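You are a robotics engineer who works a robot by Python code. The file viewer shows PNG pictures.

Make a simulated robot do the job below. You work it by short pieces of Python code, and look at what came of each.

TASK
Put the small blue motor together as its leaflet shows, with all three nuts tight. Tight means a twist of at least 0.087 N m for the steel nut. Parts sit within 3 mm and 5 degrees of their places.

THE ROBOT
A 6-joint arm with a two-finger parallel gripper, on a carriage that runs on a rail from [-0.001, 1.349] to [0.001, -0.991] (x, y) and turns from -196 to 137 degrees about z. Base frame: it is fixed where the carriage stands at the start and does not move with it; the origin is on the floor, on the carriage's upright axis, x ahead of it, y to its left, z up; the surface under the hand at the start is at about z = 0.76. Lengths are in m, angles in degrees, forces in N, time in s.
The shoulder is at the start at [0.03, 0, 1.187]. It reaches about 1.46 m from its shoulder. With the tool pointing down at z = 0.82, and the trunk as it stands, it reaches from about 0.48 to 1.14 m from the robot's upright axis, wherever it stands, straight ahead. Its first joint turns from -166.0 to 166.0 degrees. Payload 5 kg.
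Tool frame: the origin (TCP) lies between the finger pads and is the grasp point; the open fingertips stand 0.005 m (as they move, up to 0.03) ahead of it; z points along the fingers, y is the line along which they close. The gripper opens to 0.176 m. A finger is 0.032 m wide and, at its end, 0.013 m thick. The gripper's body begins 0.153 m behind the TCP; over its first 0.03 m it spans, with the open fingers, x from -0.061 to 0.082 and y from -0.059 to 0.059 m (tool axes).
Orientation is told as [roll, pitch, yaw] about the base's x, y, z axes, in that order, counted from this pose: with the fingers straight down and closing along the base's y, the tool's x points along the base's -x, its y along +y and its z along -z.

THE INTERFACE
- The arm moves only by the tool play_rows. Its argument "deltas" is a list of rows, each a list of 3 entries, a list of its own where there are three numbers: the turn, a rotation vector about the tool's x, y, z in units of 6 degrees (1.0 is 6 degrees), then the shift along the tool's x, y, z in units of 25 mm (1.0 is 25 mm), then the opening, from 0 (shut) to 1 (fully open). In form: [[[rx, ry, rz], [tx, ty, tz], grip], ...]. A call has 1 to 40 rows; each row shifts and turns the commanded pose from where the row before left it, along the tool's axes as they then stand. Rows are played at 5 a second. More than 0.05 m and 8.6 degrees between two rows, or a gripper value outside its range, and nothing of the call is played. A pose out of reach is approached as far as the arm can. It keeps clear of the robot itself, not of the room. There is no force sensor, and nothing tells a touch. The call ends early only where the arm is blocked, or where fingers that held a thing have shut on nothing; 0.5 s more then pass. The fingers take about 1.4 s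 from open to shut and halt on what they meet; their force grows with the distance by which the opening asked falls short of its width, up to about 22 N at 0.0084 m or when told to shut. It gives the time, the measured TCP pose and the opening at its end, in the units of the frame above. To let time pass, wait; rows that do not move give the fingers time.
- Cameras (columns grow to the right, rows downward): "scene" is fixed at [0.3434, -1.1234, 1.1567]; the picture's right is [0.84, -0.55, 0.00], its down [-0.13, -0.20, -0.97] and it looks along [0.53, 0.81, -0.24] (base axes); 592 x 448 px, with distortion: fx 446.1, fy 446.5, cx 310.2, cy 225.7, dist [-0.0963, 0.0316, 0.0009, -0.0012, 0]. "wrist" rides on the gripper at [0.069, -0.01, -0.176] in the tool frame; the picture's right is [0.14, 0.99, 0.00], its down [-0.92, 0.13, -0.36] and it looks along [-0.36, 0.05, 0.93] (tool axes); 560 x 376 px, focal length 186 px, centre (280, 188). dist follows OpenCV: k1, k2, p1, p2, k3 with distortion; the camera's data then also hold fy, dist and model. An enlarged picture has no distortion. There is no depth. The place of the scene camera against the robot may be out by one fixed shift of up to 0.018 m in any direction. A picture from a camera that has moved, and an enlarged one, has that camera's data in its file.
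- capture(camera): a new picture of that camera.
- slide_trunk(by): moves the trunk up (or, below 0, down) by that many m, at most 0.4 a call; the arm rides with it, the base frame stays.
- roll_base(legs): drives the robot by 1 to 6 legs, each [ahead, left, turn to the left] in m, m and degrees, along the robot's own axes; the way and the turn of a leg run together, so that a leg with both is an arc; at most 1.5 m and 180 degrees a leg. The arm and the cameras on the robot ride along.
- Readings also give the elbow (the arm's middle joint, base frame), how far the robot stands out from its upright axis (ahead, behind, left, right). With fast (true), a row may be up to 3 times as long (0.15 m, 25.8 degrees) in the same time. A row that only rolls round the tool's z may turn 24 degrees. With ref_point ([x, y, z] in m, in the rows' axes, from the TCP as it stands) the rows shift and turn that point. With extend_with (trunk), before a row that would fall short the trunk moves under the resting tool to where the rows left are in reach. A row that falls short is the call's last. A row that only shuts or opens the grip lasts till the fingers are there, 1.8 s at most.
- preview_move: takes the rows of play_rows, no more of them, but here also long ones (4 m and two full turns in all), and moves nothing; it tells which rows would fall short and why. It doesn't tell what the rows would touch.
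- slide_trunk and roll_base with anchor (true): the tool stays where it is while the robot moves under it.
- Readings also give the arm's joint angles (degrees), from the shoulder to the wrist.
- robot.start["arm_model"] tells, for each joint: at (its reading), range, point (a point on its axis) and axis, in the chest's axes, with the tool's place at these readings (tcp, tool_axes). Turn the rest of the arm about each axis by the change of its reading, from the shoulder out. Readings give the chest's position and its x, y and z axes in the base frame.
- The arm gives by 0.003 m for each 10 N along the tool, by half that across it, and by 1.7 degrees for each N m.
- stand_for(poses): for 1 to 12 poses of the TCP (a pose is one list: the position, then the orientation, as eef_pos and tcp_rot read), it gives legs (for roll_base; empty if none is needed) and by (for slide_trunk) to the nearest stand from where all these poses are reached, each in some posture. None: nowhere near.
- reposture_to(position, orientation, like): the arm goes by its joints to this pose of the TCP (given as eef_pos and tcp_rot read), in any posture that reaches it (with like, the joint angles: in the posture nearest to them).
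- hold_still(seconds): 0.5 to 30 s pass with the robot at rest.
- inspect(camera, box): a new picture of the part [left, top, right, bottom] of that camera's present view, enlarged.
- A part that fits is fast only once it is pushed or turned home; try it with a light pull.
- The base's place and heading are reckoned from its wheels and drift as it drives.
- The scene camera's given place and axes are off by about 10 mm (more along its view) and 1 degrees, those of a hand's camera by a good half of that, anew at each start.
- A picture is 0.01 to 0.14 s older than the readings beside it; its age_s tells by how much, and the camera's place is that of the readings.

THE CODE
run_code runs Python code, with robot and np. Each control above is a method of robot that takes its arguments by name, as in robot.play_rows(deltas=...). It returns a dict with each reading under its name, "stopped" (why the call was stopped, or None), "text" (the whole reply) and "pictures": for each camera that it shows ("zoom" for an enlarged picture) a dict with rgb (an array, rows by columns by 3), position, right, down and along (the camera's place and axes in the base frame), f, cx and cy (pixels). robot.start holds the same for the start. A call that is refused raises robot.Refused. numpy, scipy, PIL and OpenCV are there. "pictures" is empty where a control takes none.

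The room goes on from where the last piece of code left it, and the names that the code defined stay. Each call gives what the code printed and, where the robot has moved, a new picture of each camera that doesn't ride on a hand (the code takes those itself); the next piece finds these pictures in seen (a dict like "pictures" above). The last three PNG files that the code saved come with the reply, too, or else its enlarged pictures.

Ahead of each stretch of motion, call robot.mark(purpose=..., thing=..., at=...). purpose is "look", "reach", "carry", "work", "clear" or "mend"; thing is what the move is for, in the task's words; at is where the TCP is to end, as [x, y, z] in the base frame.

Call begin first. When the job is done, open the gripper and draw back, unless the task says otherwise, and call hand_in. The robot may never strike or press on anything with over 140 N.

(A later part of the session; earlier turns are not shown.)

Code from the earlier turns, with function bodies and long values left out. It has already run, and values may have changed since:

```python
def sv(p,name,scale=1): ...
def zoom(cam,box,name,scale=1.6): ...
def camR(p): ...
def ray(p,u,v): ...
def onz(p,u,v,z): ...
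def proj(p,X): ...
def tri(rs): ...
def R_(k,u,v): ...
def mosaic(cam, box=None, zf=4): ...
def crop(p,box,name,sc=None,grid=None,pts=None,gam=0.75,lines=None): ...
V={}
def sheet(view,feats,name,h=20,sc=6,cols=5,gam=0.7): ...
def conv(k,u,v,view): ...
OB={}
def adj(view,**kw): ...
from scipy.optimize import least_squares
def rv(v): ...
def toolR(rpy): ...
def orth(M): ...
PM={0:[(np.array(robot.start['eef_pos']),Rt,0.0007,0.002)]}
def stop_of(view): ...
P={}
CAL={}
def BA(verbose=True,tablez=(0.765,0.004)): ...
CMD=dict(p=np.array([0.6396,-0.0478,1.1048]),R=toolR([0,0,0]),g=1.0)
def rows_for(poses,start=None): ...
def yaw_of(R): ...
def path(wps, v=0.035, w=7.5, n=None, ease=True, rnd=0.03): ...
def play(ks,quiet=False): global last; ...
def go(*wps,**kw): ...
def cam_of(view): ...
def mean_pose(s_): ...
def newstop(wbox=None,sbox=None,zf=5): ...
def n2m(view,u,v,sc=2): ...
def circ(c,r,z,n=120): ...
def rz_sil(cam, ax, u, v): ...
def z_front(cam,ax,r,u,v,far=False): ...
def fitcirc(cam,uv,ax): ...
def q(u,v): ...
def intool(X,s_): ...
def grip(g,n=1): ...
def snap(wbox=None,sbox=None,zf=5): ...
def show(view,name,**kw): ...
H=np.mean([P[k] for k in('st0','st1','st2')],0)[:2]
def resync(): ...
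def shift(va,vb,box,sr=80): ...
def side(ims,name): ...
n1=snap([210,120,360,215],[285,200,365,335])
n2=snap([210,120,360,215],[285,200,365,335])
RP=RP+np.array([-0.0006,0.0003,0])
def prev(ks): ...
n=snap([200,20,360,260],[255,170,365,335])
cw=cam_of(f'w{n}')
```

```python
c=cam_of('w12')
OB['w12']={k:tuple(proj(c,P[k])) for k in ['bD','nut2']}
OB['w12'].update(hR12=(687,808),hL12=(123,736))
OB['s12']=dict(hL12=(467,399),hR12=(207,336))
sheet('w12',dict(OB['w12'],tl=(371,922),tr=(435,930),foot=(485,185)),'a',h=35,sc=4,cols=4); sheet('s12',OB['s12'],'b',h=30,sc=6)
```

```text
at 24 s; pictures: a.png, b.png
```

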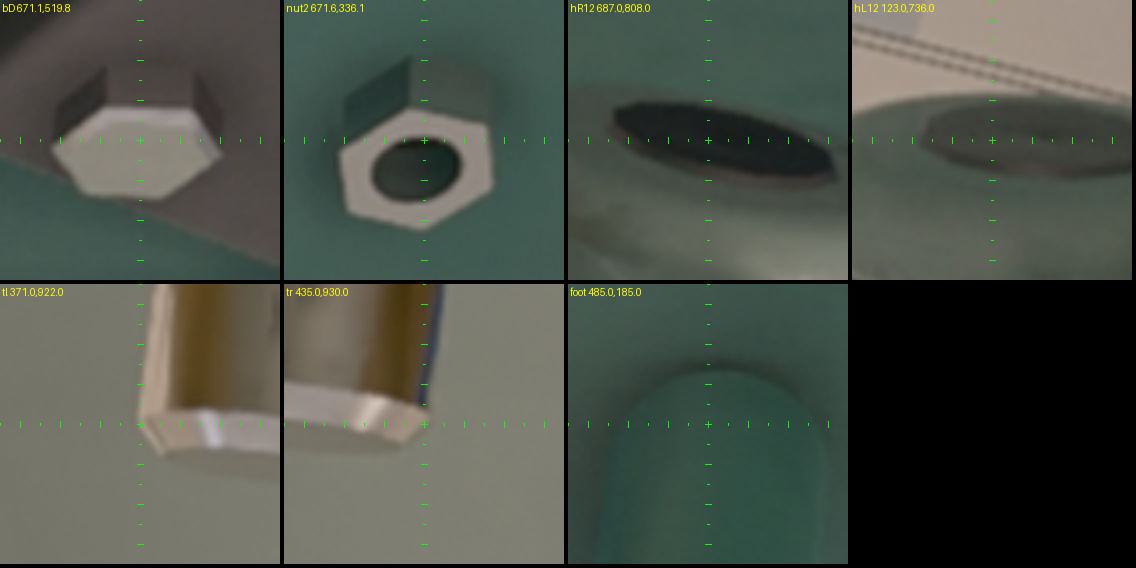

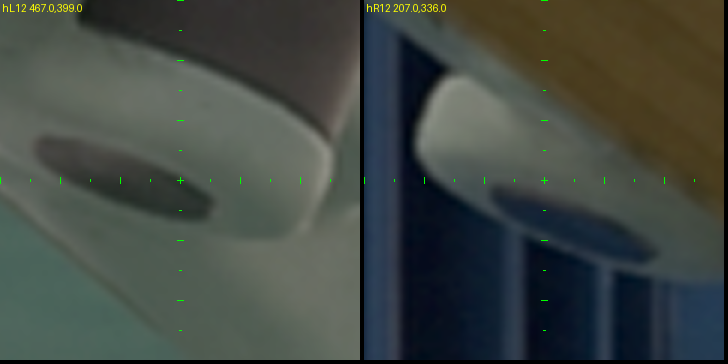

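```python
adj('w12',bD=(-1.7,4.7),nut2=(-1.9,7.5),hR12=(4,0),hL12=(12.5,-1))
adj('s12',hL12=(-9.3,0),hR12=(5,7.5))
OB['w12']['rot12']=(402.5,932.5)
BA(False,tablez=(0.765,0.006))
print(CAL['TM'],[ (s_,CAL['pose'][s_][0],yaw_of(CAL['pose'][s_][1])) for s_ in PM],intool(P['hR12'],12),intool(P['hL12'],12))
print({k:P[k] for k in('st0','st1','st2','nut1','rot5')})
cw=cam_of('w12'); cs=cam_of('s12')
X,e=tri([ray(cw,488,197),ray(cs,355,775)]); print('foot',X,e)
o,d=ray(cw,402.5,932.5); print(rz_sil(cw,X,402.5,932.5)); 
for z_ in (0.908,0.9265,0.946): print(intool(np.r_[X[:2],z_],12))
```

```text
[ 0.0675 -0.0097 -0.1821] [(0, array([ 0.6387, -0.0482,  1.105 ]), array([-0.046 , -0.0419,  0.0485])), (1, array([ 0.7757, -0.281 ,  1.0597]), array([ 0.0758, -0.1263, 35.0307])), (2, array([ 0.7921, -0.5009,  0.9375]), array([ 0.021 , -0.0369, 60.0299])), (5, array([ 0.7934, -0.5003,  1.0412]), array([-0.0055,  0.0556, 59.9872])), (12, array([ 0.7953, -0.5057,  0.9278]), array([ -0.1589, -54.9824,  19.9006]))] [ 0.0173  0.0524 -0.0151] [ 0.0174 -0.0525 -0.0159]
{'st0': array([ 0.8478, -0.3007,  0.9445]), 'st1': array([ 0.7608, -0.2501,  0.9445]), 'st2': array([ 0.7611, -0.3506,  0.9445]), 'nut1': array([ 0.6527, -0.239 ,  0.7642]), 'rot5': array([ 0.7955, -0.5048,  0.9495])}
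foot [ 0.7964 -0.5028  0.7587] [np.float64(0.000315923253221337), np.float64(0.0003159232532213159)]
(0.0003, 0.9491)
[0.015  0.0024 0.013 ]
[-0.0001  0.0024  0.0024]
[-0.0161  0.0023 -0.0088]
at 24 s; pictures: none, as the robot has not moved
```

```python
go((CMD['p']+0.0022*CMD['R'][:,1],None,0.03),n=2)
grip(0,4)
n1=snap([220,30,340,220],[285,200,365,335]); r1=last
go((CMD['p']+[0,0,0.010],None,0),n=6)
n2=snap([220,30,340,220],[285,200,365,335])
print(r1['chest axes'],last['chest axes'])
print('finger',shift(f's{n1}',f's{n2}',[200,120,300,220]),'rotor',shift(f's{n1}',f's{n2}',[150,470,280,545]),'in hand',shift(f'w{n1}',f'w{n2}',[240,500,440,620]))
side([crop(V[f's{k}'],[0,0,400,675],None,grid=50) for k in(n1,n2)],'a')
side([crop(V[f'w{k}'],[0,0,600,950],None,grid=50) for k in(n1,n2)],'b')
```

```text
t 24.4 cmd [ 0.7942 -0.5024  0.9275] [  0. -55.  20.] err mm [ 0.6 -0.3  1.1] rot [-0.1, -54.9, 20.2] gap 0.0302 stopped None
t 25.7 cmd [ 0.7942 -0.5024  0.9275] [  0. -55.  20.] err mm [ 0.6 -0.4  1.1] rot [-0.1, -54.9, 20.2] gap 0.0146 stopped None
stop 13 cmd [ 0.7942 -0.5024  0.9275] read [0.7948, -0.5028, 0.9286] [-0.1, -54.9, 20.2] via cam [ 0.793  -0.5033  0.9274] [ -0.3828 -54.8644  20.5304]
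t 27.4 cmd [ 0.7942 -0.5024  0.9375] [  0. -55.  20.] err mm [ 0.3 -1.6 -0.8] rot [-0.2, -54.7, 20.3] gap 0.0146 stopped None
stop 14 cmd [ 0.7942 -0.5024  0.9375] read [0.7945, -0.504, 0.9367] [-0.2, -54.7, 20.3] via cam [ 0.7927 -0.5054  0.9378] [ -0.4431 -54.8206  20.5723]
[[1.0, 0.0, 0.0], [0.0, 1.0, 0.0], [0.0, 0.0, 1.0]] [[1.0, 0.0, -0.0006], [0.0, 1.0, 0.0003], [0.0006, -0.0003, 1.0]]
finger [  2.8484 -28.5356   0.8958] rotor [  1.1396 -24.6153   0.9145] in hand [0.2492 0.0162 0.9956]
at 27 s; pictures: scene, a.png, b.png
```

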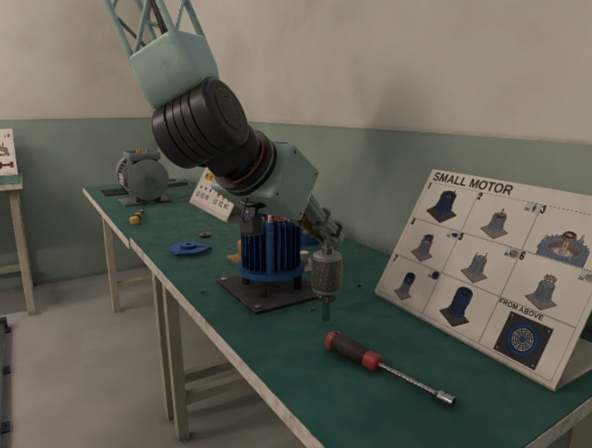

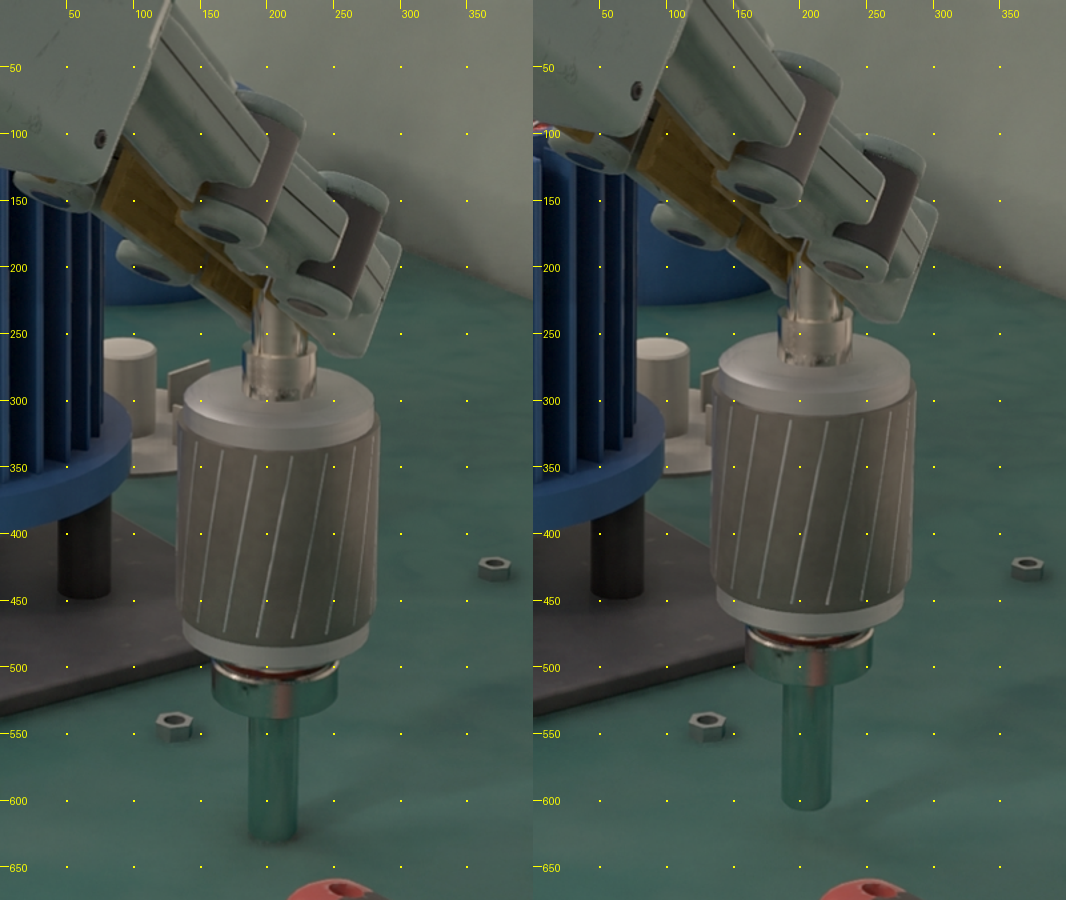

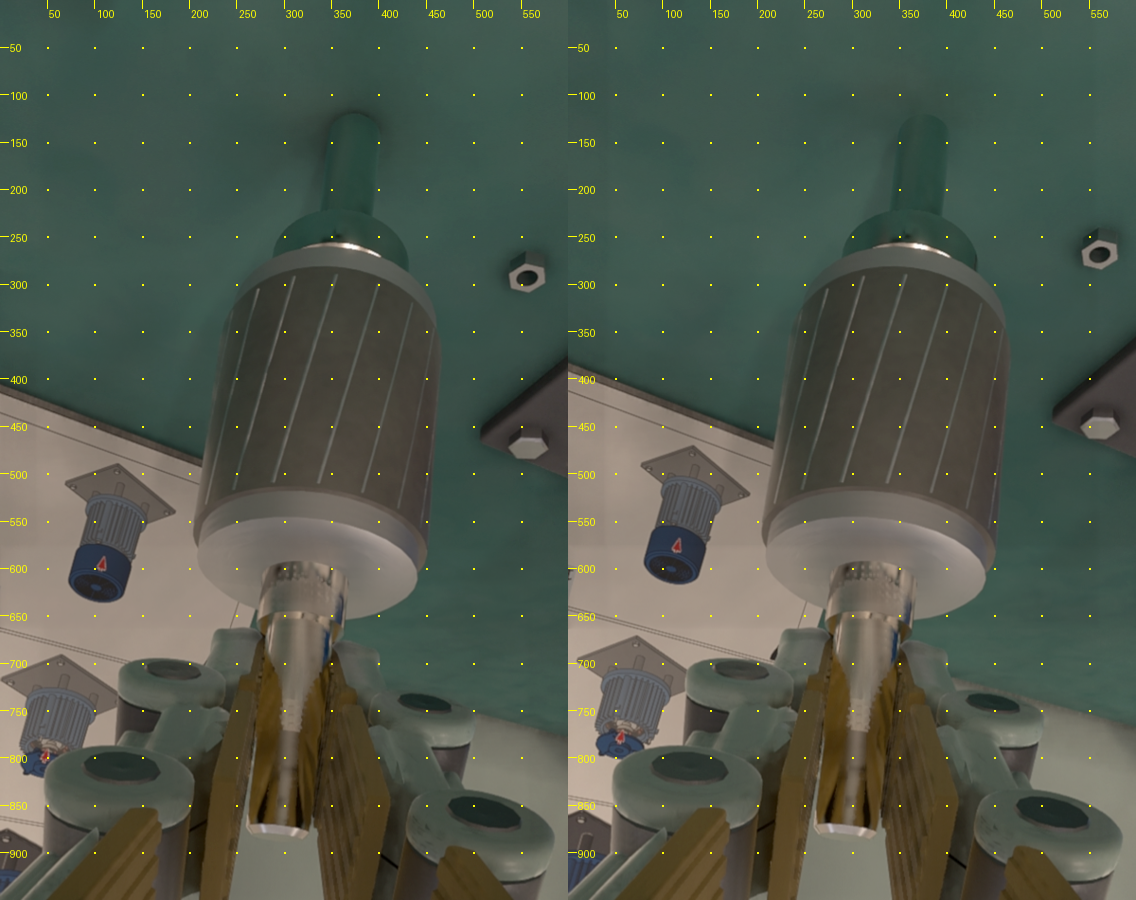

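```python
for k in (13,14): PM.pop(k,None)
H=np.mean([P[k] for k in('st0','st1','st2')],0)[:2]; print(H)
robot.mark(purpose='carry',thing='rotor',at=[H[0],H[1],0.94])
p=CMD['p']
go(([p[0],p[1],1.137],None,0),([H[0],H[1]+0.0008,1.137],None,0),([H[0],H[1]+0.0008,1.105],None,0),v=0.02,rnd=0.07)
print(last['text'])
n=snap([200,0,380,220],[225,110,315,240])
show(f'w{n}','a'); show(f's{n}','b')
```

```text
[ 0.7899 -0.3005]
t 32.8 cmd [ 0.7899 -0.2997  1.105 ] [  0. -55.  20.] err mm [ 0.6 -0.3 -0.2] rot [0.6, -55.1, 19.8] gap 0.014 stopped None
t: 32.8
eef_pos: [0.7905, -0.3, 1.1048]
tcp_rot: [0.6, -55.1, 19.8]
finger_gap: 0.014
joint angles: [38.1, 33.9, 0.0, 120.8, 101.4, 45.5, -148.8]
elbow: [0.3445, -0.2477, 1.7008]
joints allow a turn about the tool's z of: [320.0, -20.0]
trunk travel left (down, up): [-0.154, 0.196]
robot x, y, heading: [0.0003, 0.001, -0.1]
stands out: [0.828, 0.247, 1.579, 1.221]
chest position: [0.0001, 0.001, 1.1881]
chest axes: [[1.0, 0.0, -0.0004], [0.0, 1.0, 0.0001], [0.0004, -0.0001, 1.0]]
stop 15 cmd [ 0.7899 -0.2997  1.105 ] read [0.7905, -0.3, 1.1048] [0.6, -55.1, 19.8] via cam [ 0.7883 -0.3016  1.1029] [  0.3808 -54.9323  19.9836]
at 33 s; pictures: scene, a.png, b.png
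```

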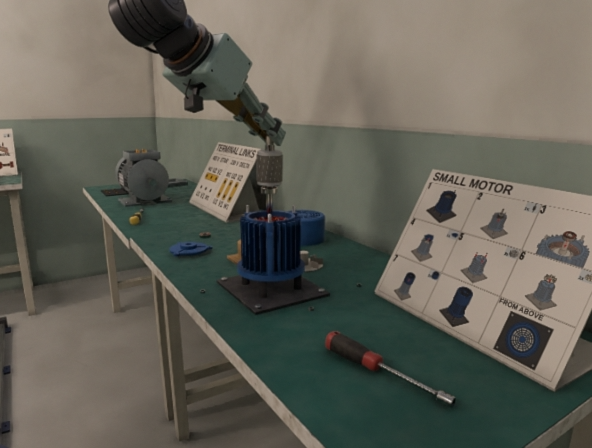

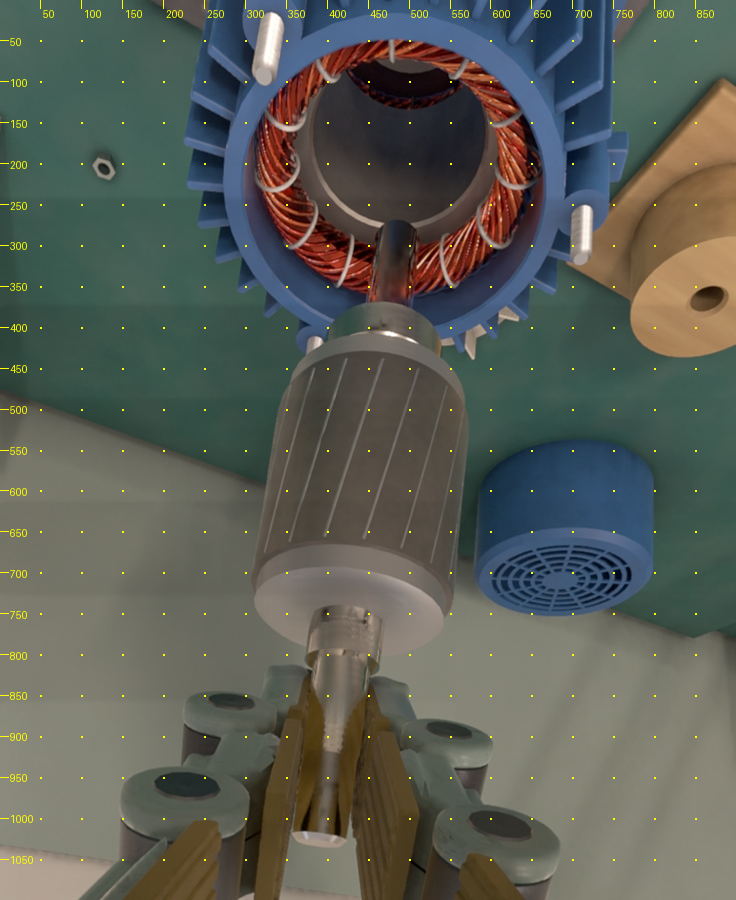

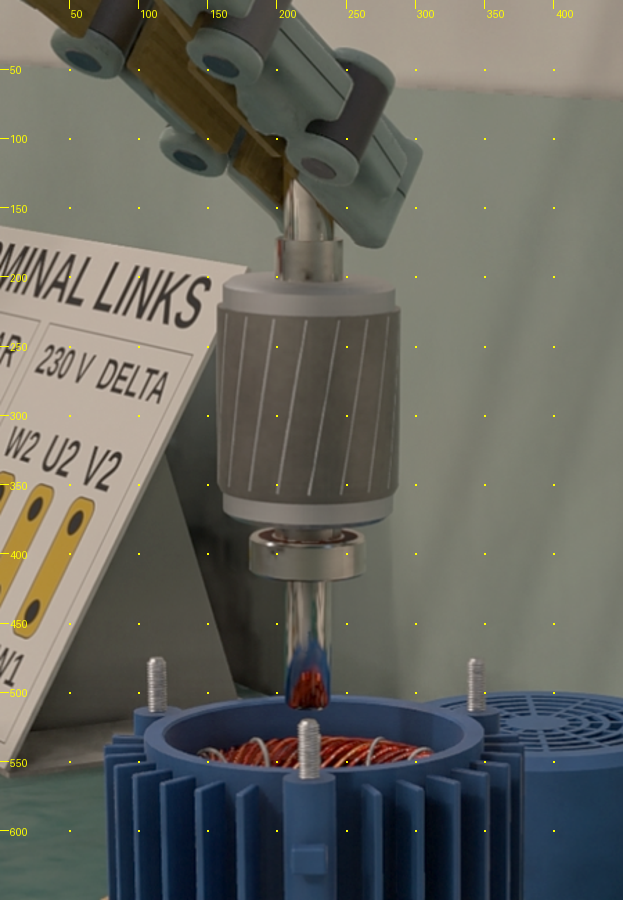

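```python
c=cam_of('w15')
OB['w15']={k:tuple(proj(c,P[k])) for k in ['st1','st2','nut3','cov']}
OB['w15'].update(hR15=(549,892),hL15=(282,857))
OB['s15']=dict(hL15=(229,120),hR15=(137,114))
sheet('w15',OB['w15'],'a',h=30,sc=4,cols=6); sheet('s15',OB['s15'],'b',h=30,sc=4)
crop(V['w15'],[380,250,580,480],'c',grid=20,gam=.55)
```

```text
at 33 s; pictures: a.png, b.png, c.png
```

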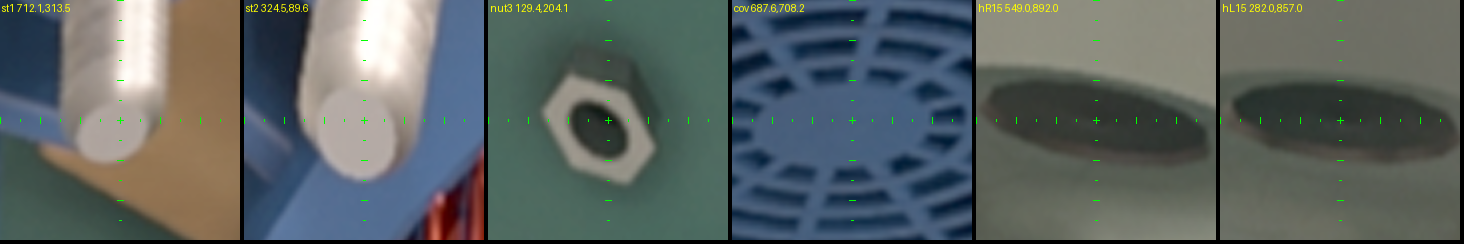

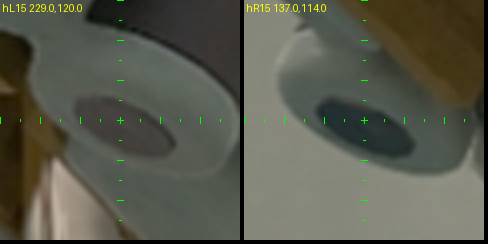

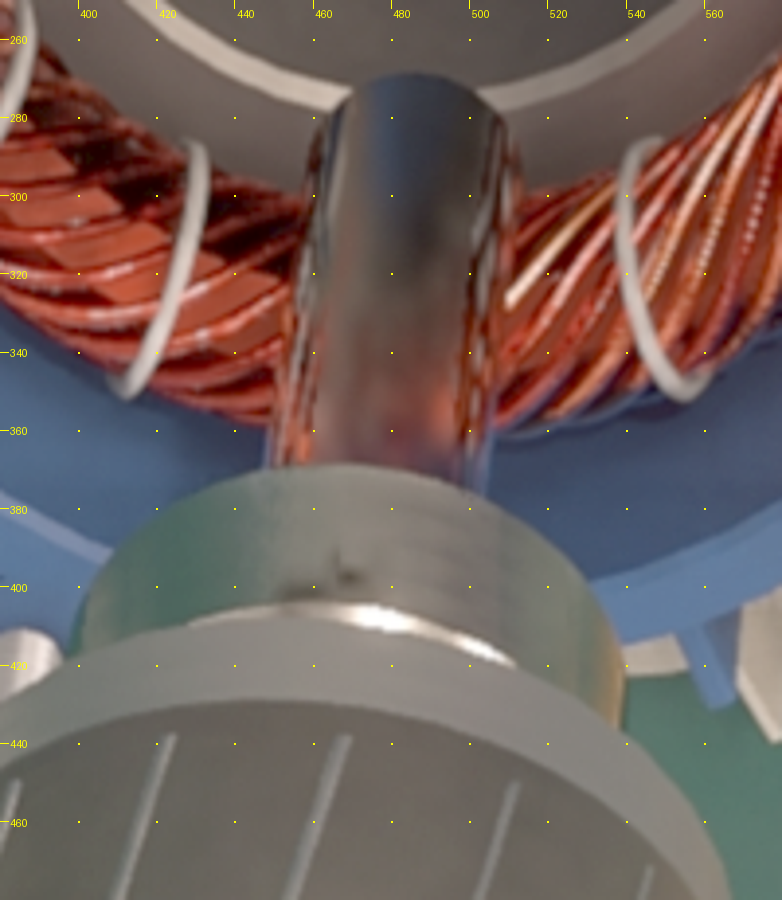

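```python
adj('w15',st1=(-2,3),st2=(-1.8,3.8),nut3=(-2.4,2.4),cov=(-2.8,1.8),hR15=(.5,0),hL15=(.8,-.3)); adj('s15',hL15=(1.2,1.7),hR15=(.7,1.8))
BA(False,tablez=(0.765,0.006))
H=np.mean([P[k] for k in('st0','st1','st2')],0)[:2]; print(H,P['st0'],P['nut1'],CAL['TM'],CAL['pose'][15][0],yaw_of(CAL['pose'][15][1]))
cw=cam_of('w15'); cs=cam_of('s15')
def mid(cam,a,b,ax=None):
    A=rz_sil(cam,H if ax is None else ax,*a);B=rz_sil(cam,H if ax is None else ax,*b); return dict(off=round((A[0]+B[0])*500,2),dia=round(abs(A[0]-B[0])*1000,1),z=round((A[1]+B[1])/2,4))
def nvec(cam,ax=None):
    d=(H if ax is None else ax[:2])-cam['position'][:2]; d/=np.linalg.norm(d); return np.array([d[1],-d[0]])
def edge(view,v,u0,u1,w=3):
    a=V[view]['rgb'][v-w:v+w,u0:u1].astype(float).mean(0); g=np.linalg.norm(np.diff(a,axis=0),axis=1); i=int(np.clip(g.argmax(),1,len(g)-2)); 
    return (u0+1+i+(g[i-1]-g[i+1])/(2*(g[i-1]-2*g[i]+g[i+1])),v)
print('scene',nvec(cs))
for v,a,b in[(185,200,248),(235,157,289),(340,157,289),(402,180,264),(470,206,238)]:
    print(mid(cs,edge('s15',v,a-4,a+4),edge('s15',v,b-4,b+4)))
print('wrist',nvec(cw))
print(mid(cw,(457,296),(513.5,296))); print(mid(cw,(398,415),(540,425)))
for v,a,b in[(540,333,571),(650,317,561),(790,376,465),(1005,358,424)]:
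    print(mid(cw,edge('w15',v,a-6,a+6),edge('w15',v,b-6,b+6)))
```

```text
[ 0.7898 -0.3005] [ 0.8477 -0.3009  0.9448] [ 0.6526 -0.239   0.7644] [ 0.0675 -0.0097 -0.1825] [ 0.79   -0.3     1.1043] [  0.5454 -55.0132  19.8392]
scene [ 0.8819 -0.4714]
{'off': 0.3, 'dia': 19.2, 'z': 1.0724}
{'off': -0.5, 'dia': 54.4, 'z': 1.0522}
{'off': -1.15, 'dia': 54.3, 'z': 1.0086}
{'off': -1.5, 'dia': 35.4, 'z': 0.9825}
{'off': -1.6, 'dia': 12.4, 'z': 0.9533}
wrist [ 0.3941 -0.9191]
{'off': -3.05, 'dia': 14.1, 'z': 0.9385}
{'off': -2.3, 'dia': 34.4, 'z': 0.9774}
{'off': -1.65, 'dia': 54.9, 'z': 1.0129}
{'off': -0.6, 'dia': 53.6, 'z': 1.0412}
{'off': -0.45, 'dia': 18.3, 'z': 1.0732}
{'off': 0.4, 'dia': 13.8, 'z': 1.1208}
at 33 s; pictures: none, as the robot has not moved
```

```python
def turned(rotvec): return yaw_of(rv(rotvec)@CMD['R'])
rp=turned([-0.0174*.9,-0.0077*.9,0]); print(rp)
go((CMD['p']+[-0.0003,0,-0.083],rp,0),v=0.02)
n=snap([190,0,400,220],[225,140,315,240])
c=cam_of(f'w{n}')
OB[f'w{n}']={k:tuple(proj(c,P[k])) for k in ['st1','st2','nut3','cov']}
sheet(f'w{n}',OB[f'w{n}'],'c',h=30,sc=4,cols=6)
show(f'w{n}','a'); show(f's{n}','b')
```

```text
[ -1.7092 -55.0543  21.4006]
t 34.8 cmd [ 0.7896 -0.2997  1.022 ] [ -1.7092 -55.0543  21.4006] err mm [ 2.5 -0.5 -0.7] rot [-1.3, -54.7, 20.8] gap 0.014 stopped None
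stop 16 cmd [ 0.7896 -0.2997  1.022 ] read [0.7921, -0.3002, 1.0213] [-1.3, -54.7, 20.8] via cam [ 0.7901 -0.3012  1.0199] [ -1.4185 -54.7242  20.9628]
at 35 s; pictures: scene, c.png, a.png, b.png
```

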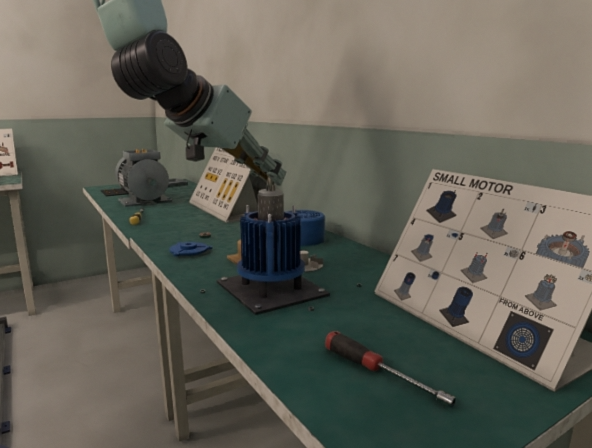

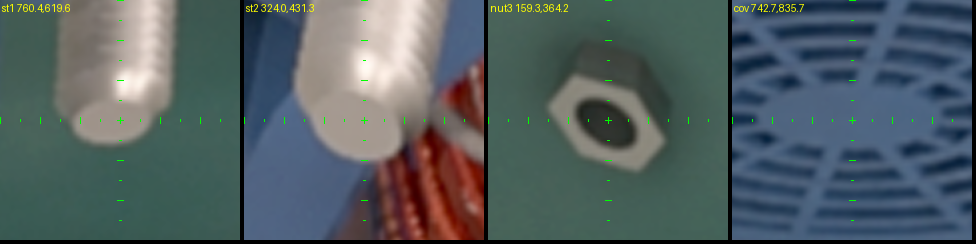

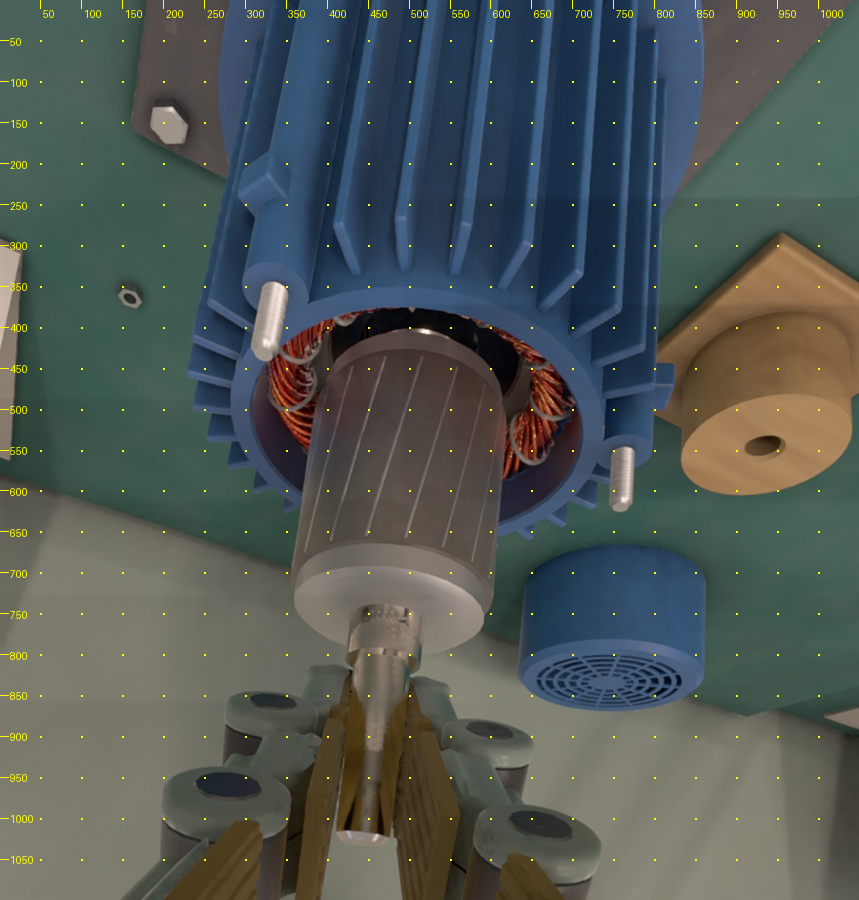

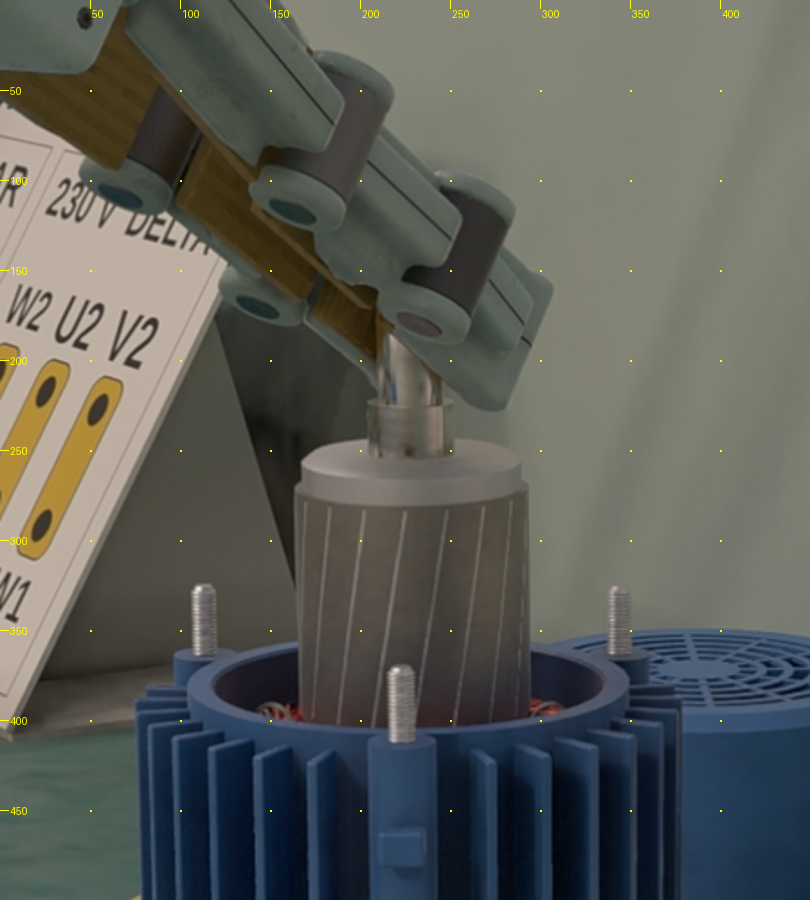

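```python
def pnp(n,sig=0.7):
    v=f'w{n}'; t0,R0_=mean_pose(n); p=V[v]
    def f(x):
        t=t0+x[:3]; R=rv(x[3:])@R0_; C,RC=t+R@CAL['TM'],R@CAL['RM']; r=[x[:3]/0.0012,x[3:]/0.003]
        for k,uv in OB[v].items():
            if k in P:
                q=(P[k]-C)@RC; r.append((np.array([p['cx']+p['f']*q[0]/q[2],p['cy']+p['f']*q[1]/q[2]])-uv)/sig)
        return np.concatenate(r)
    s_=least_squares(f,np.zeros(6),x_scale=.001); CAL['pose'][n]=(t0+s_.x[:3],rv(s_.x[3:])@R0_)
    print('pnp',n,CAL['pose'][n][0],yaw_of(CAL['pose'][n][1]),'res',np.round(s_.fun[6:]*sig,1))
adj('w16',st1=(-2,.6),st2=(-1.8,1.8),nut3=(-.5,1.1),cov=(-.8,-1)); pnp(16)
cw=cam_of('w16'); cs=cam_of('s16')
for v,a,b in[(238,204,252),(290,164,294),(380,165,295)]:
    print(mid(cs,edge('s16',v,a-3,a+4),edge('s16',v,b-3,b+4)))
print('wrist',nvec(cw))
for v,a,b in[(520,376,616),(650,359,606),(790,423,515),(1005,411,477)]:
    print(mid(cw,edge('w16',v,a-6,a+6),edge('w16',v,b-6,b+6)))
print(last['chest axes'])
```

```text
pnp 16 [ 0.7905 -0.3002  1.0214] [ -1.2766 -54.7956  20.8034] res [-0.2 -0.1  0.2  0.1 -0.3 -0.3  0.3  0.4]
{'off': 1.1, 'dia': 20.4, 'z': 0.9883}
{'off': 1.0, 'dia': 54.8, 'z': 0.9664}
{'off': 1.3, 'dia': 54.8, 'z': 0.9274}
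wrist [ 0.3828 -0.9239]
{'off': 1.55, 'dia': 54.9, 'z': 0.9248}
{'off': 1.35, 'dia': 53.5, 'z': 0.9585}
{'off': 0.1, 'dia': 19.2, 'z': 0.9905}
{'off': 0.2, 'dia': 14.6, 'z': 1.0379}
[[1.0, 0.0, -0.0004], [0.0, 1.0, 0.0001], [0.0004, -0.0001, 1.0]]
at 35 s; pictures: none, as the robot has not moved
```

```python
rp=turned([0.0174*.35,0.0077*.35,0])
p=CMD['p']+[-0.0007,0.0006,0]
go((p+[0,0,-0.008],rp,0),(p+[0,0,-0.076],rp,0),v=0.007)
print(last['chest axes'])
n=snap([190,40,400,240],[225,160,315,320])
show(f'w{n}','a'); show(f's{n}','b')
```

```text
t 37.6 cmd [ 0.7889 -0.2991  0.946 ] [ -1.044  -55.036   20.8554] err mm [1.7 0.6 0.2] rot [-1.2, -54.8, 20.7] gap 0.014 stopped None
[[1.0, 0.0, -0.0002], [0.0, 1.0, 0.0001], [0.0002, -0.0001, 1.0]]
stop 17 cmd [ 0.7889 -0.2991  0.946 ] read [0.7906, -0.2985, 0.9462] [-1.2, -54.8, 20.7] via cam [ 0.7884 -0.3007  0.9465] [ -1.327  -54.901   20.8204]
at 38 s; pictures: scene, a.png, b.png
```

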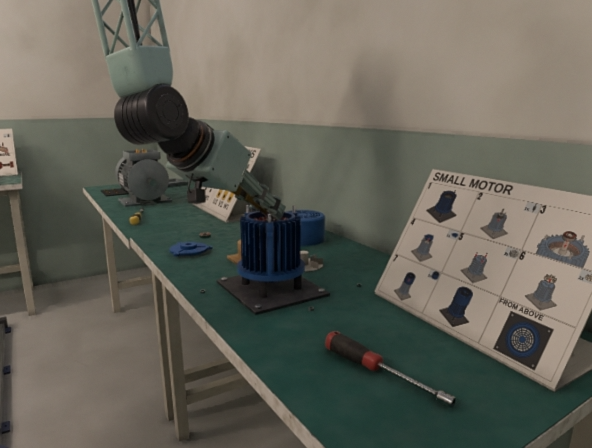

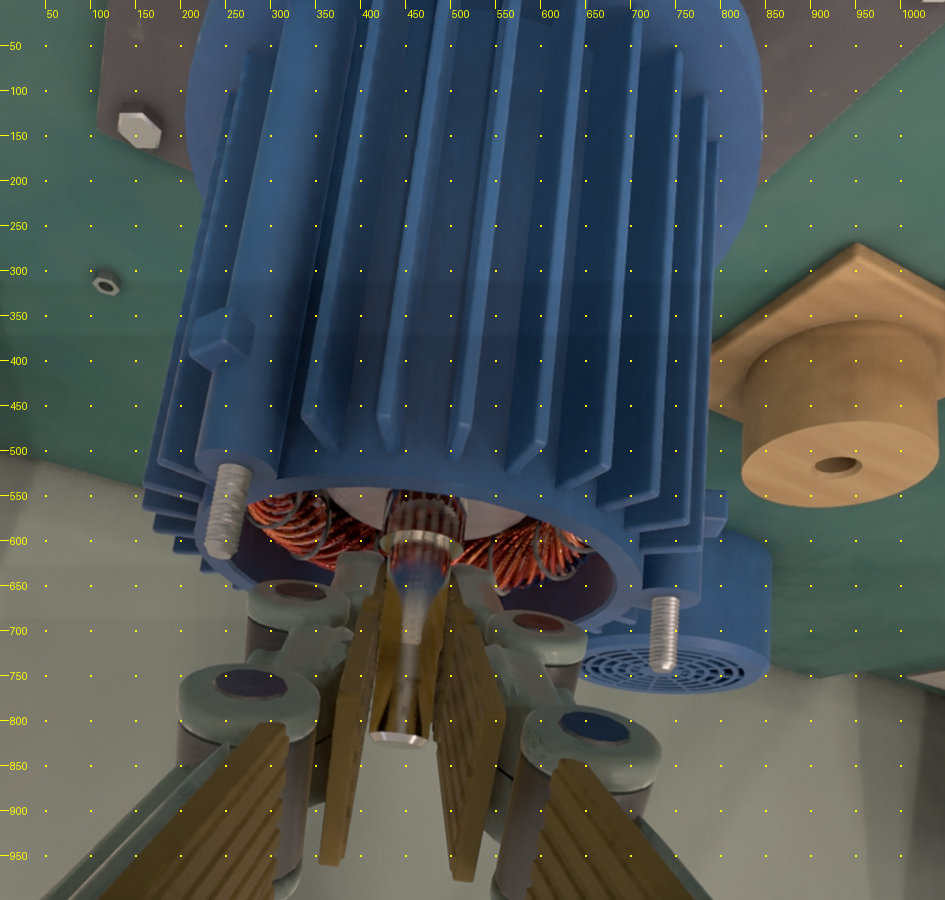

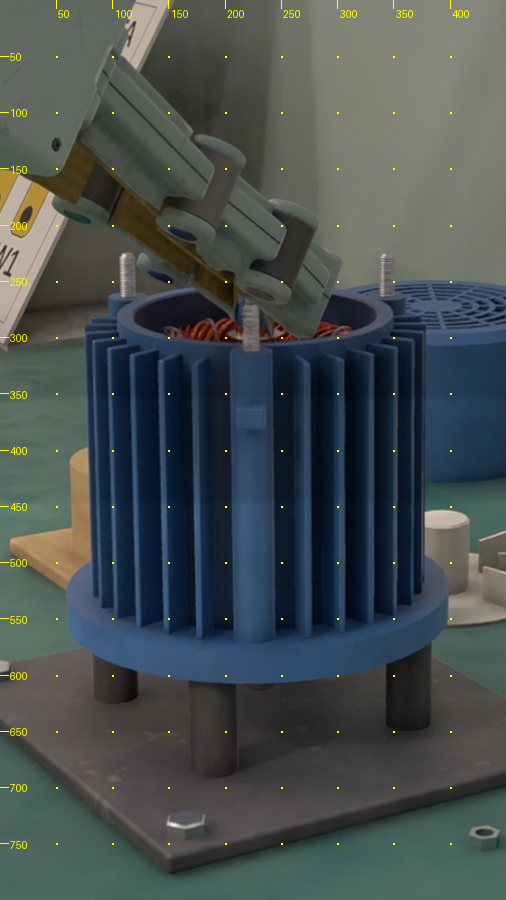

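```python
robot.mark(purpose='work',thing='rotor',at=(CMD['p']+[0,0,-0.008]).tolist())
go((CMD['p']+[0,0,-0.008],None,0),n=5)
print(last['chest axes'])
n=snap([190,40,400,240],[225,160,315,320])
cs=cam_of(f's{n}')
print('in hand',shift('w17',f'w{n}',[405,790,480,840]),'housing',shift('w17',f'w{n}',[700,650,770,700]))
side([crop(V[f's{k}'],[150,560,330,680],None,grid=10,sc=3.2,gam=.5) for k in(17,n)],'a')
print([ (z_,proj(cs,circ(H,.007,z_))[:,1].max()) for z_ in(.77,.775,.78,.785,.79)])
show(f'w{n}','b')
```

```text
t 38.8 cmd [ 0.7889 -0.2991  0.938 ] [ -1.044  -55.036   20.8554] err mm [1.8 0.2 8.1] rot [-1.2, -55.1, 21.0] gap 0.014 stopped None
[[1.0, 0.0, 0.0005], [0.0, 1.0, -0.0003], [-0.0005, 0.0003, 1.0]]
stop 18 cmd [ 0.7889 -0.2991  0.938 ] read [0.7907, -0.2989, 0.9461] [-1.2, -55.1, 21.0] via cam [ 0.7875 -0.3014  0.9465] [ -1.5462 -55.0889  21.2047]
in hand [-0.9202  0.3665  0.9875] housing [1.8168 1.6857 0.9864]
[(0.77, np.float64(630.7908784409256)), (0.775, np.float64(620.1820180522591)), (0.78, np.float64(609.5460154978821)), (0.785, np.float64(598.8827664818466)), (0.79, np.float64(588.1921661731658))]
at 39 s; pictures: scene, a.png, b.png
```

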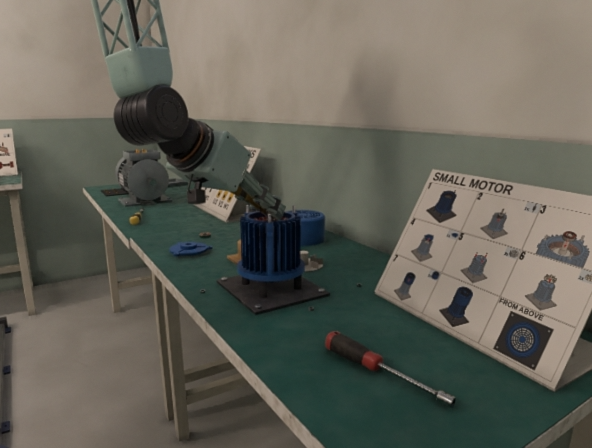

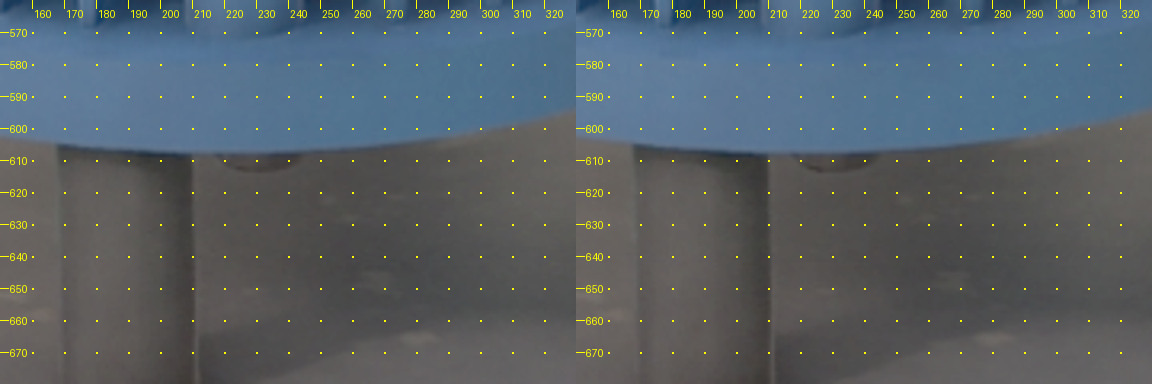

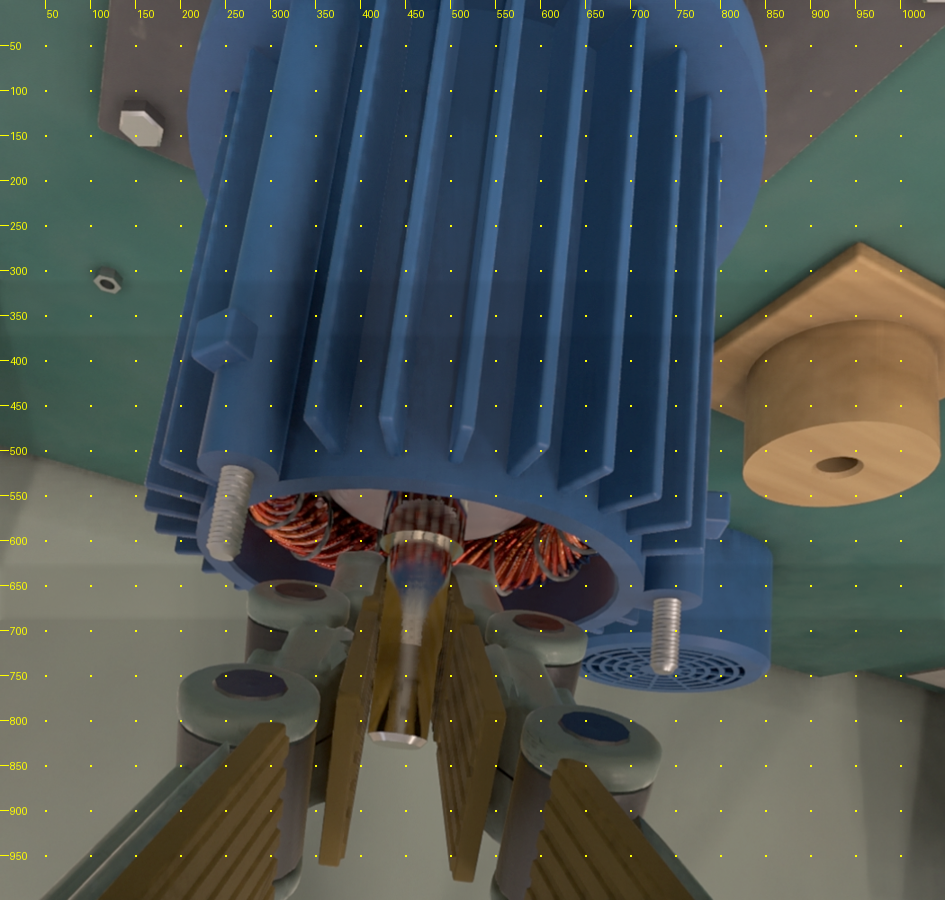

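```python
cw=cam_of('w1')
def q(u,v): return (600+u/2.25,470+v/2.25)
for nm,uv in dict(rim_out=[(70,450),(758,465),(420,120),(410,804)],bore_top=[(270,450),(420,603),(577,520)],bore_bot=[(301,385),(445,533),(586,430)],seat_out=[(322,375),(574,385),(448,503)],seat_in=[(357,372),(543,378),(450,468),(452,281)]).items():
    print(nm,fitcirc(cw,[q(*a) for a in uv],H))
go((CMD['p']+[0,0,0.012],None,0),n=4)
print(last['chest axes'])
n=snap(None,[225,160,315,320])
side([crop(V[f's{k}'],[150,560,330,680],None,grid=10,sc=3.2,gam=.5) for k in(18,n)],'a')
```

```text
rim_out (array([0.928, 0.052]), array([-0.1861,  0.134 , -0.0242,  0.0762]))
bore_top (array([0.8956, 0.0273]), array([-1.203 ,  0.3124,  0.8906]))
bore_bot (array([0.8426, 0.0276]), array([-0.5136,  0.1827,  0.3309]))
seat_out (array([0.8304, 0.0246]), array([-0.0836,  0.0434,  0.0403]))
seat_in (array([0.8273, 0.0182]), array([-0.2275,  0.3145,  0.0417, -0.1288]))
t 40.7 cmd [ 0.7889 -0.2991  0.95  ] [ -1.044  -55.036   20.8554] err mm [ 0.9 -0.5 -0.5] rot [-0.9, -54.8, 20.6] gap 0.014 stopped None
[[1.0, 0.0, -0.0005], [0.0, 1.0, 0.0002], [0.0005, -0.0002, 1.0]]
stop 19 cmd [ 0.7889 -0.2991  0.95  ] read [0.7898, -0.2996, 0.9495] [-0.9, -54.8, 20.6] via cam [ 0.7876 -0.3005  0.9481] [ -1.2196 -54.7125  20.7797]
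at 41 s; pictures: scene, a.png
```

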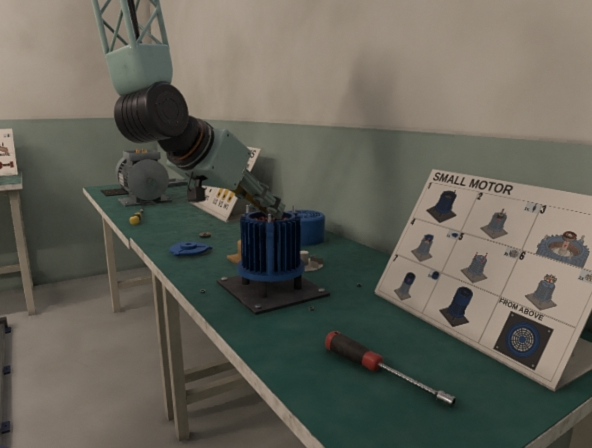

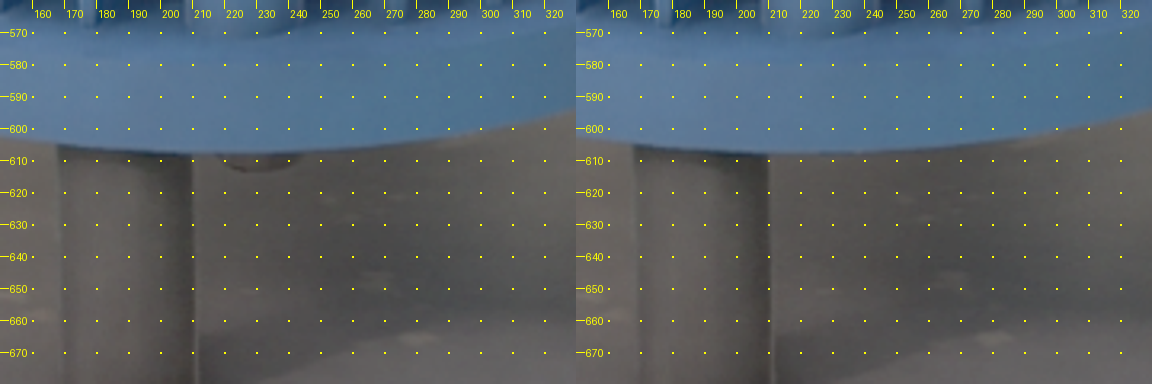

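```python
V['sL']=mosaic('scene',[370,160,610,405],6) if False else None
r=robot.inspect(camera='scene',box=[515,205,592,280]); L3=r['pictures']['zoom']; print(L3['f'])
r=robot.inspect(camera='scene',box=[370,160,592,400]); LL=r['pictures']['zoom']
crop(L3,[100,100,592,420],'a',sc=2.6,grid=50)
```

```text
2581.6
at 41 s; pictures: a.png
```

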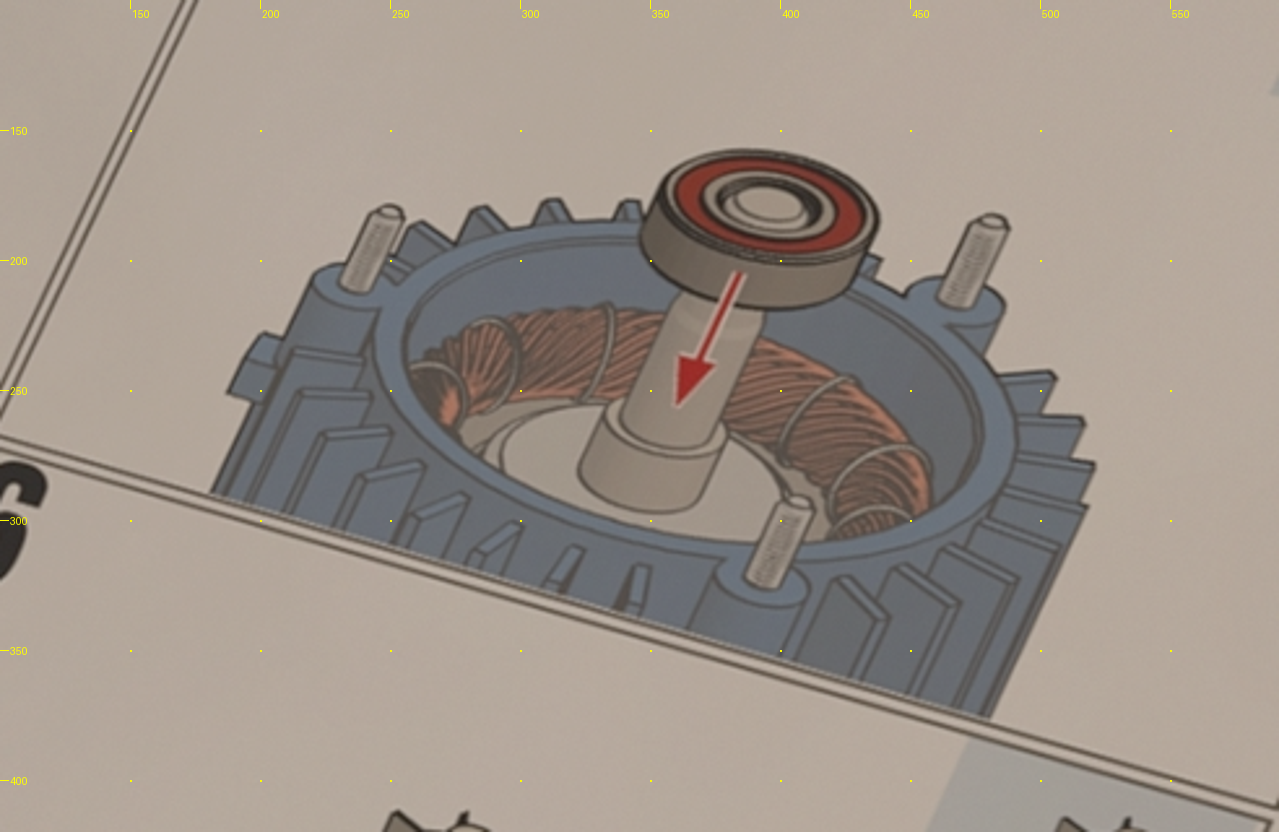

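```python
go(([CMD['p'][0],CMD['p'][1],0.932],None,0),n=6)
print(last['chest axes'])
n=snap([190,40,400,240],[225,160,315,320])
print('in hand',shift('w17',f'w{n}',[405,790,480,840]),'housing',shift('w17',f'w{n}',[700,650,770,700]))
side([crop(V[f's{k}'],[190,590,270,630],None,grid=10,sc=7,gam=.5) for k in(18,n)],'a')
```

```text
t 42.0 cmd [ 0.7889 -0.2991  0.932 ] [ -1.044  -55.036   20.8554] err mm [ 1.  -1.3 11.9] rot [-1.0, -55.5, 20.9] gap 0.014 stopped None
[[1.0, 0.0002, 0.0007], [-0.0002, 1.0, -0.0004], [-0.0007, 0.0004, 1.0]]
stop 20 cmd [ 0.7889 -0.2991  0.932 ] read [0.7899, -0.3004, 0.9439] [-1.0, -55.5, 20.9] via cam [ 0.788  -0.3014  0.9444] [ -1.3671 -55.6861  21.0759]
in hand [-2.8426 12.6272  0.9496] housing [ 2.3856 12.6354  0.9576]
at 42 s; pictures: scene, a.png
```

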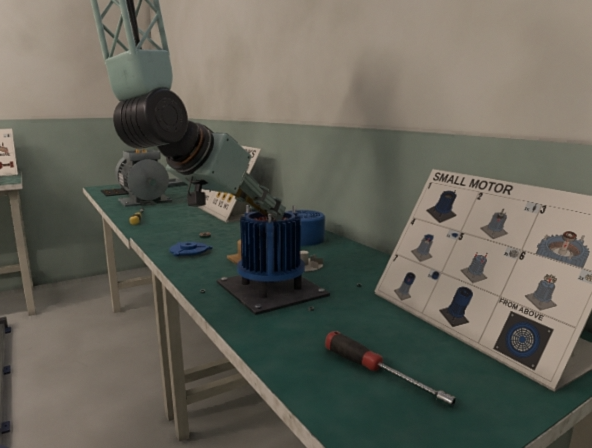

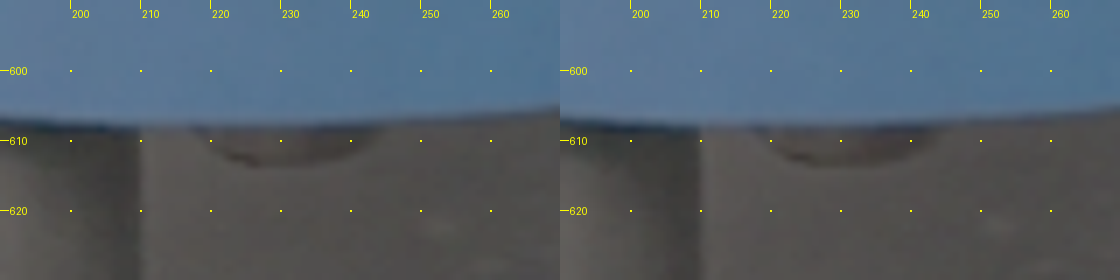

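```python
for k in (17,18,19,20): PM.pop(k,None)
for s_,a,b in [(1,(225.5,784.5),(970,735)),(1,(334,792.5),(756,706)),(2,(253,508.5),(643.5,532)),(2,(359,508.5),(484,510)),(5,(214,204),(464,375))]:
    X,e=tri([ray(cam_of(f's{s_}'),*a),ray(cam_of(f'w{s_}'),*b)]); print(s_,intool(X,s_))
B=P['brg'].copy(); print(B,P['hub'],P['ear1'])
robot.mark(purpose='clear',thing='rotor',at=[H[0],H[1],1.02])
p=CMD['p'].copy()
go(([p[0],p[1],0.9445],None,0.024),n=3,ease=False)
ks=path([([p[0],p[1],1.03],None,0.026),([B[0],B[1]-0.03,0.93],[0,0,62],0.055),([B[0],B[1],0.80],[0,0,62],0.055)],v=0.035,w=5,rnd=0.04)
print(len(ks),prev(ks))
```

```text
1 [0.0162 0.0251 0.0291]
1 [ 0.0161 -0.0253  0.0295]
2 [0.0158 0.0185 0.0299]
2 [ 0.0159 -0.0189  0.0302]
5 [ 0.0158 -0.0001  0.0264]
[0.8124 0.1757 0.7707] [0.7198 0.0564 0.7827] [0.6735 0.0213 0.7727]
t 43.7 cmd [ 0.7889 -0.2991  0.9445] [ -1.044  -55.036   20.8554] err mm [ 0.8 -1.6 -1.2] rot [-1.0, -55.0, 20.7] gap 0.024 stopped None
22 every row is in reach
at 44 s; pictures: scene
```

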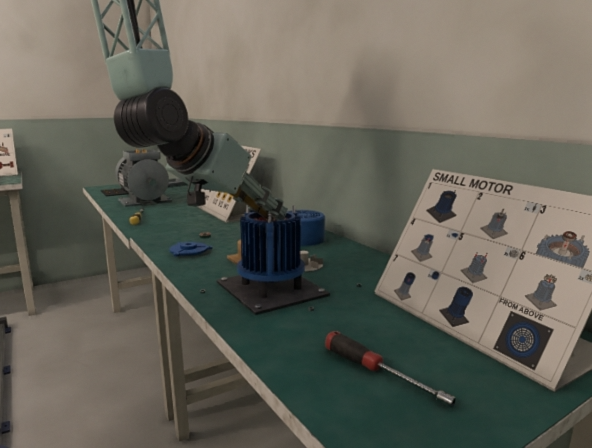

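```python
robot.mark(purpose='reach',thing='bearing',at=[B[0],B[1],0.792])
play(ks); print(last['joint angles'])
n=snap([190,20,400,220],[180,205,235,260])
cw=cam_of(f'w{n}'); cs=cam_of(f's{n}')
show(f'w{n}','a',lines=[proj(cw,circ(B,.0175,B[2]))],pts=[proj(cw,P[k]) for k in('hub','ear1','ear2','ear3')]); show(f's{n}','b')
```

```text
t 48.6 cmd [0.8124 0.1757 0.8   ] [ 0.  0. 62.] err mm [-0.8  0.2 -1.7] rot [0.2, 0.0, 61.7] gap 0.0553 stopped None
[-12.6, 54.1, 0.0, 99.4, 0.1, 26.7, -49.2]
stop 21 cmd [0.8124 0.1757 0.8   ] read [0.8116, 0.1759, 0.7983] [0.2, 0.0, 61.7] via cam [0.8124 0.1739 0.8005] [ 0.0732  0.0075 61.8752]
at 49 s; pictures: scene, a.png, b.png
```

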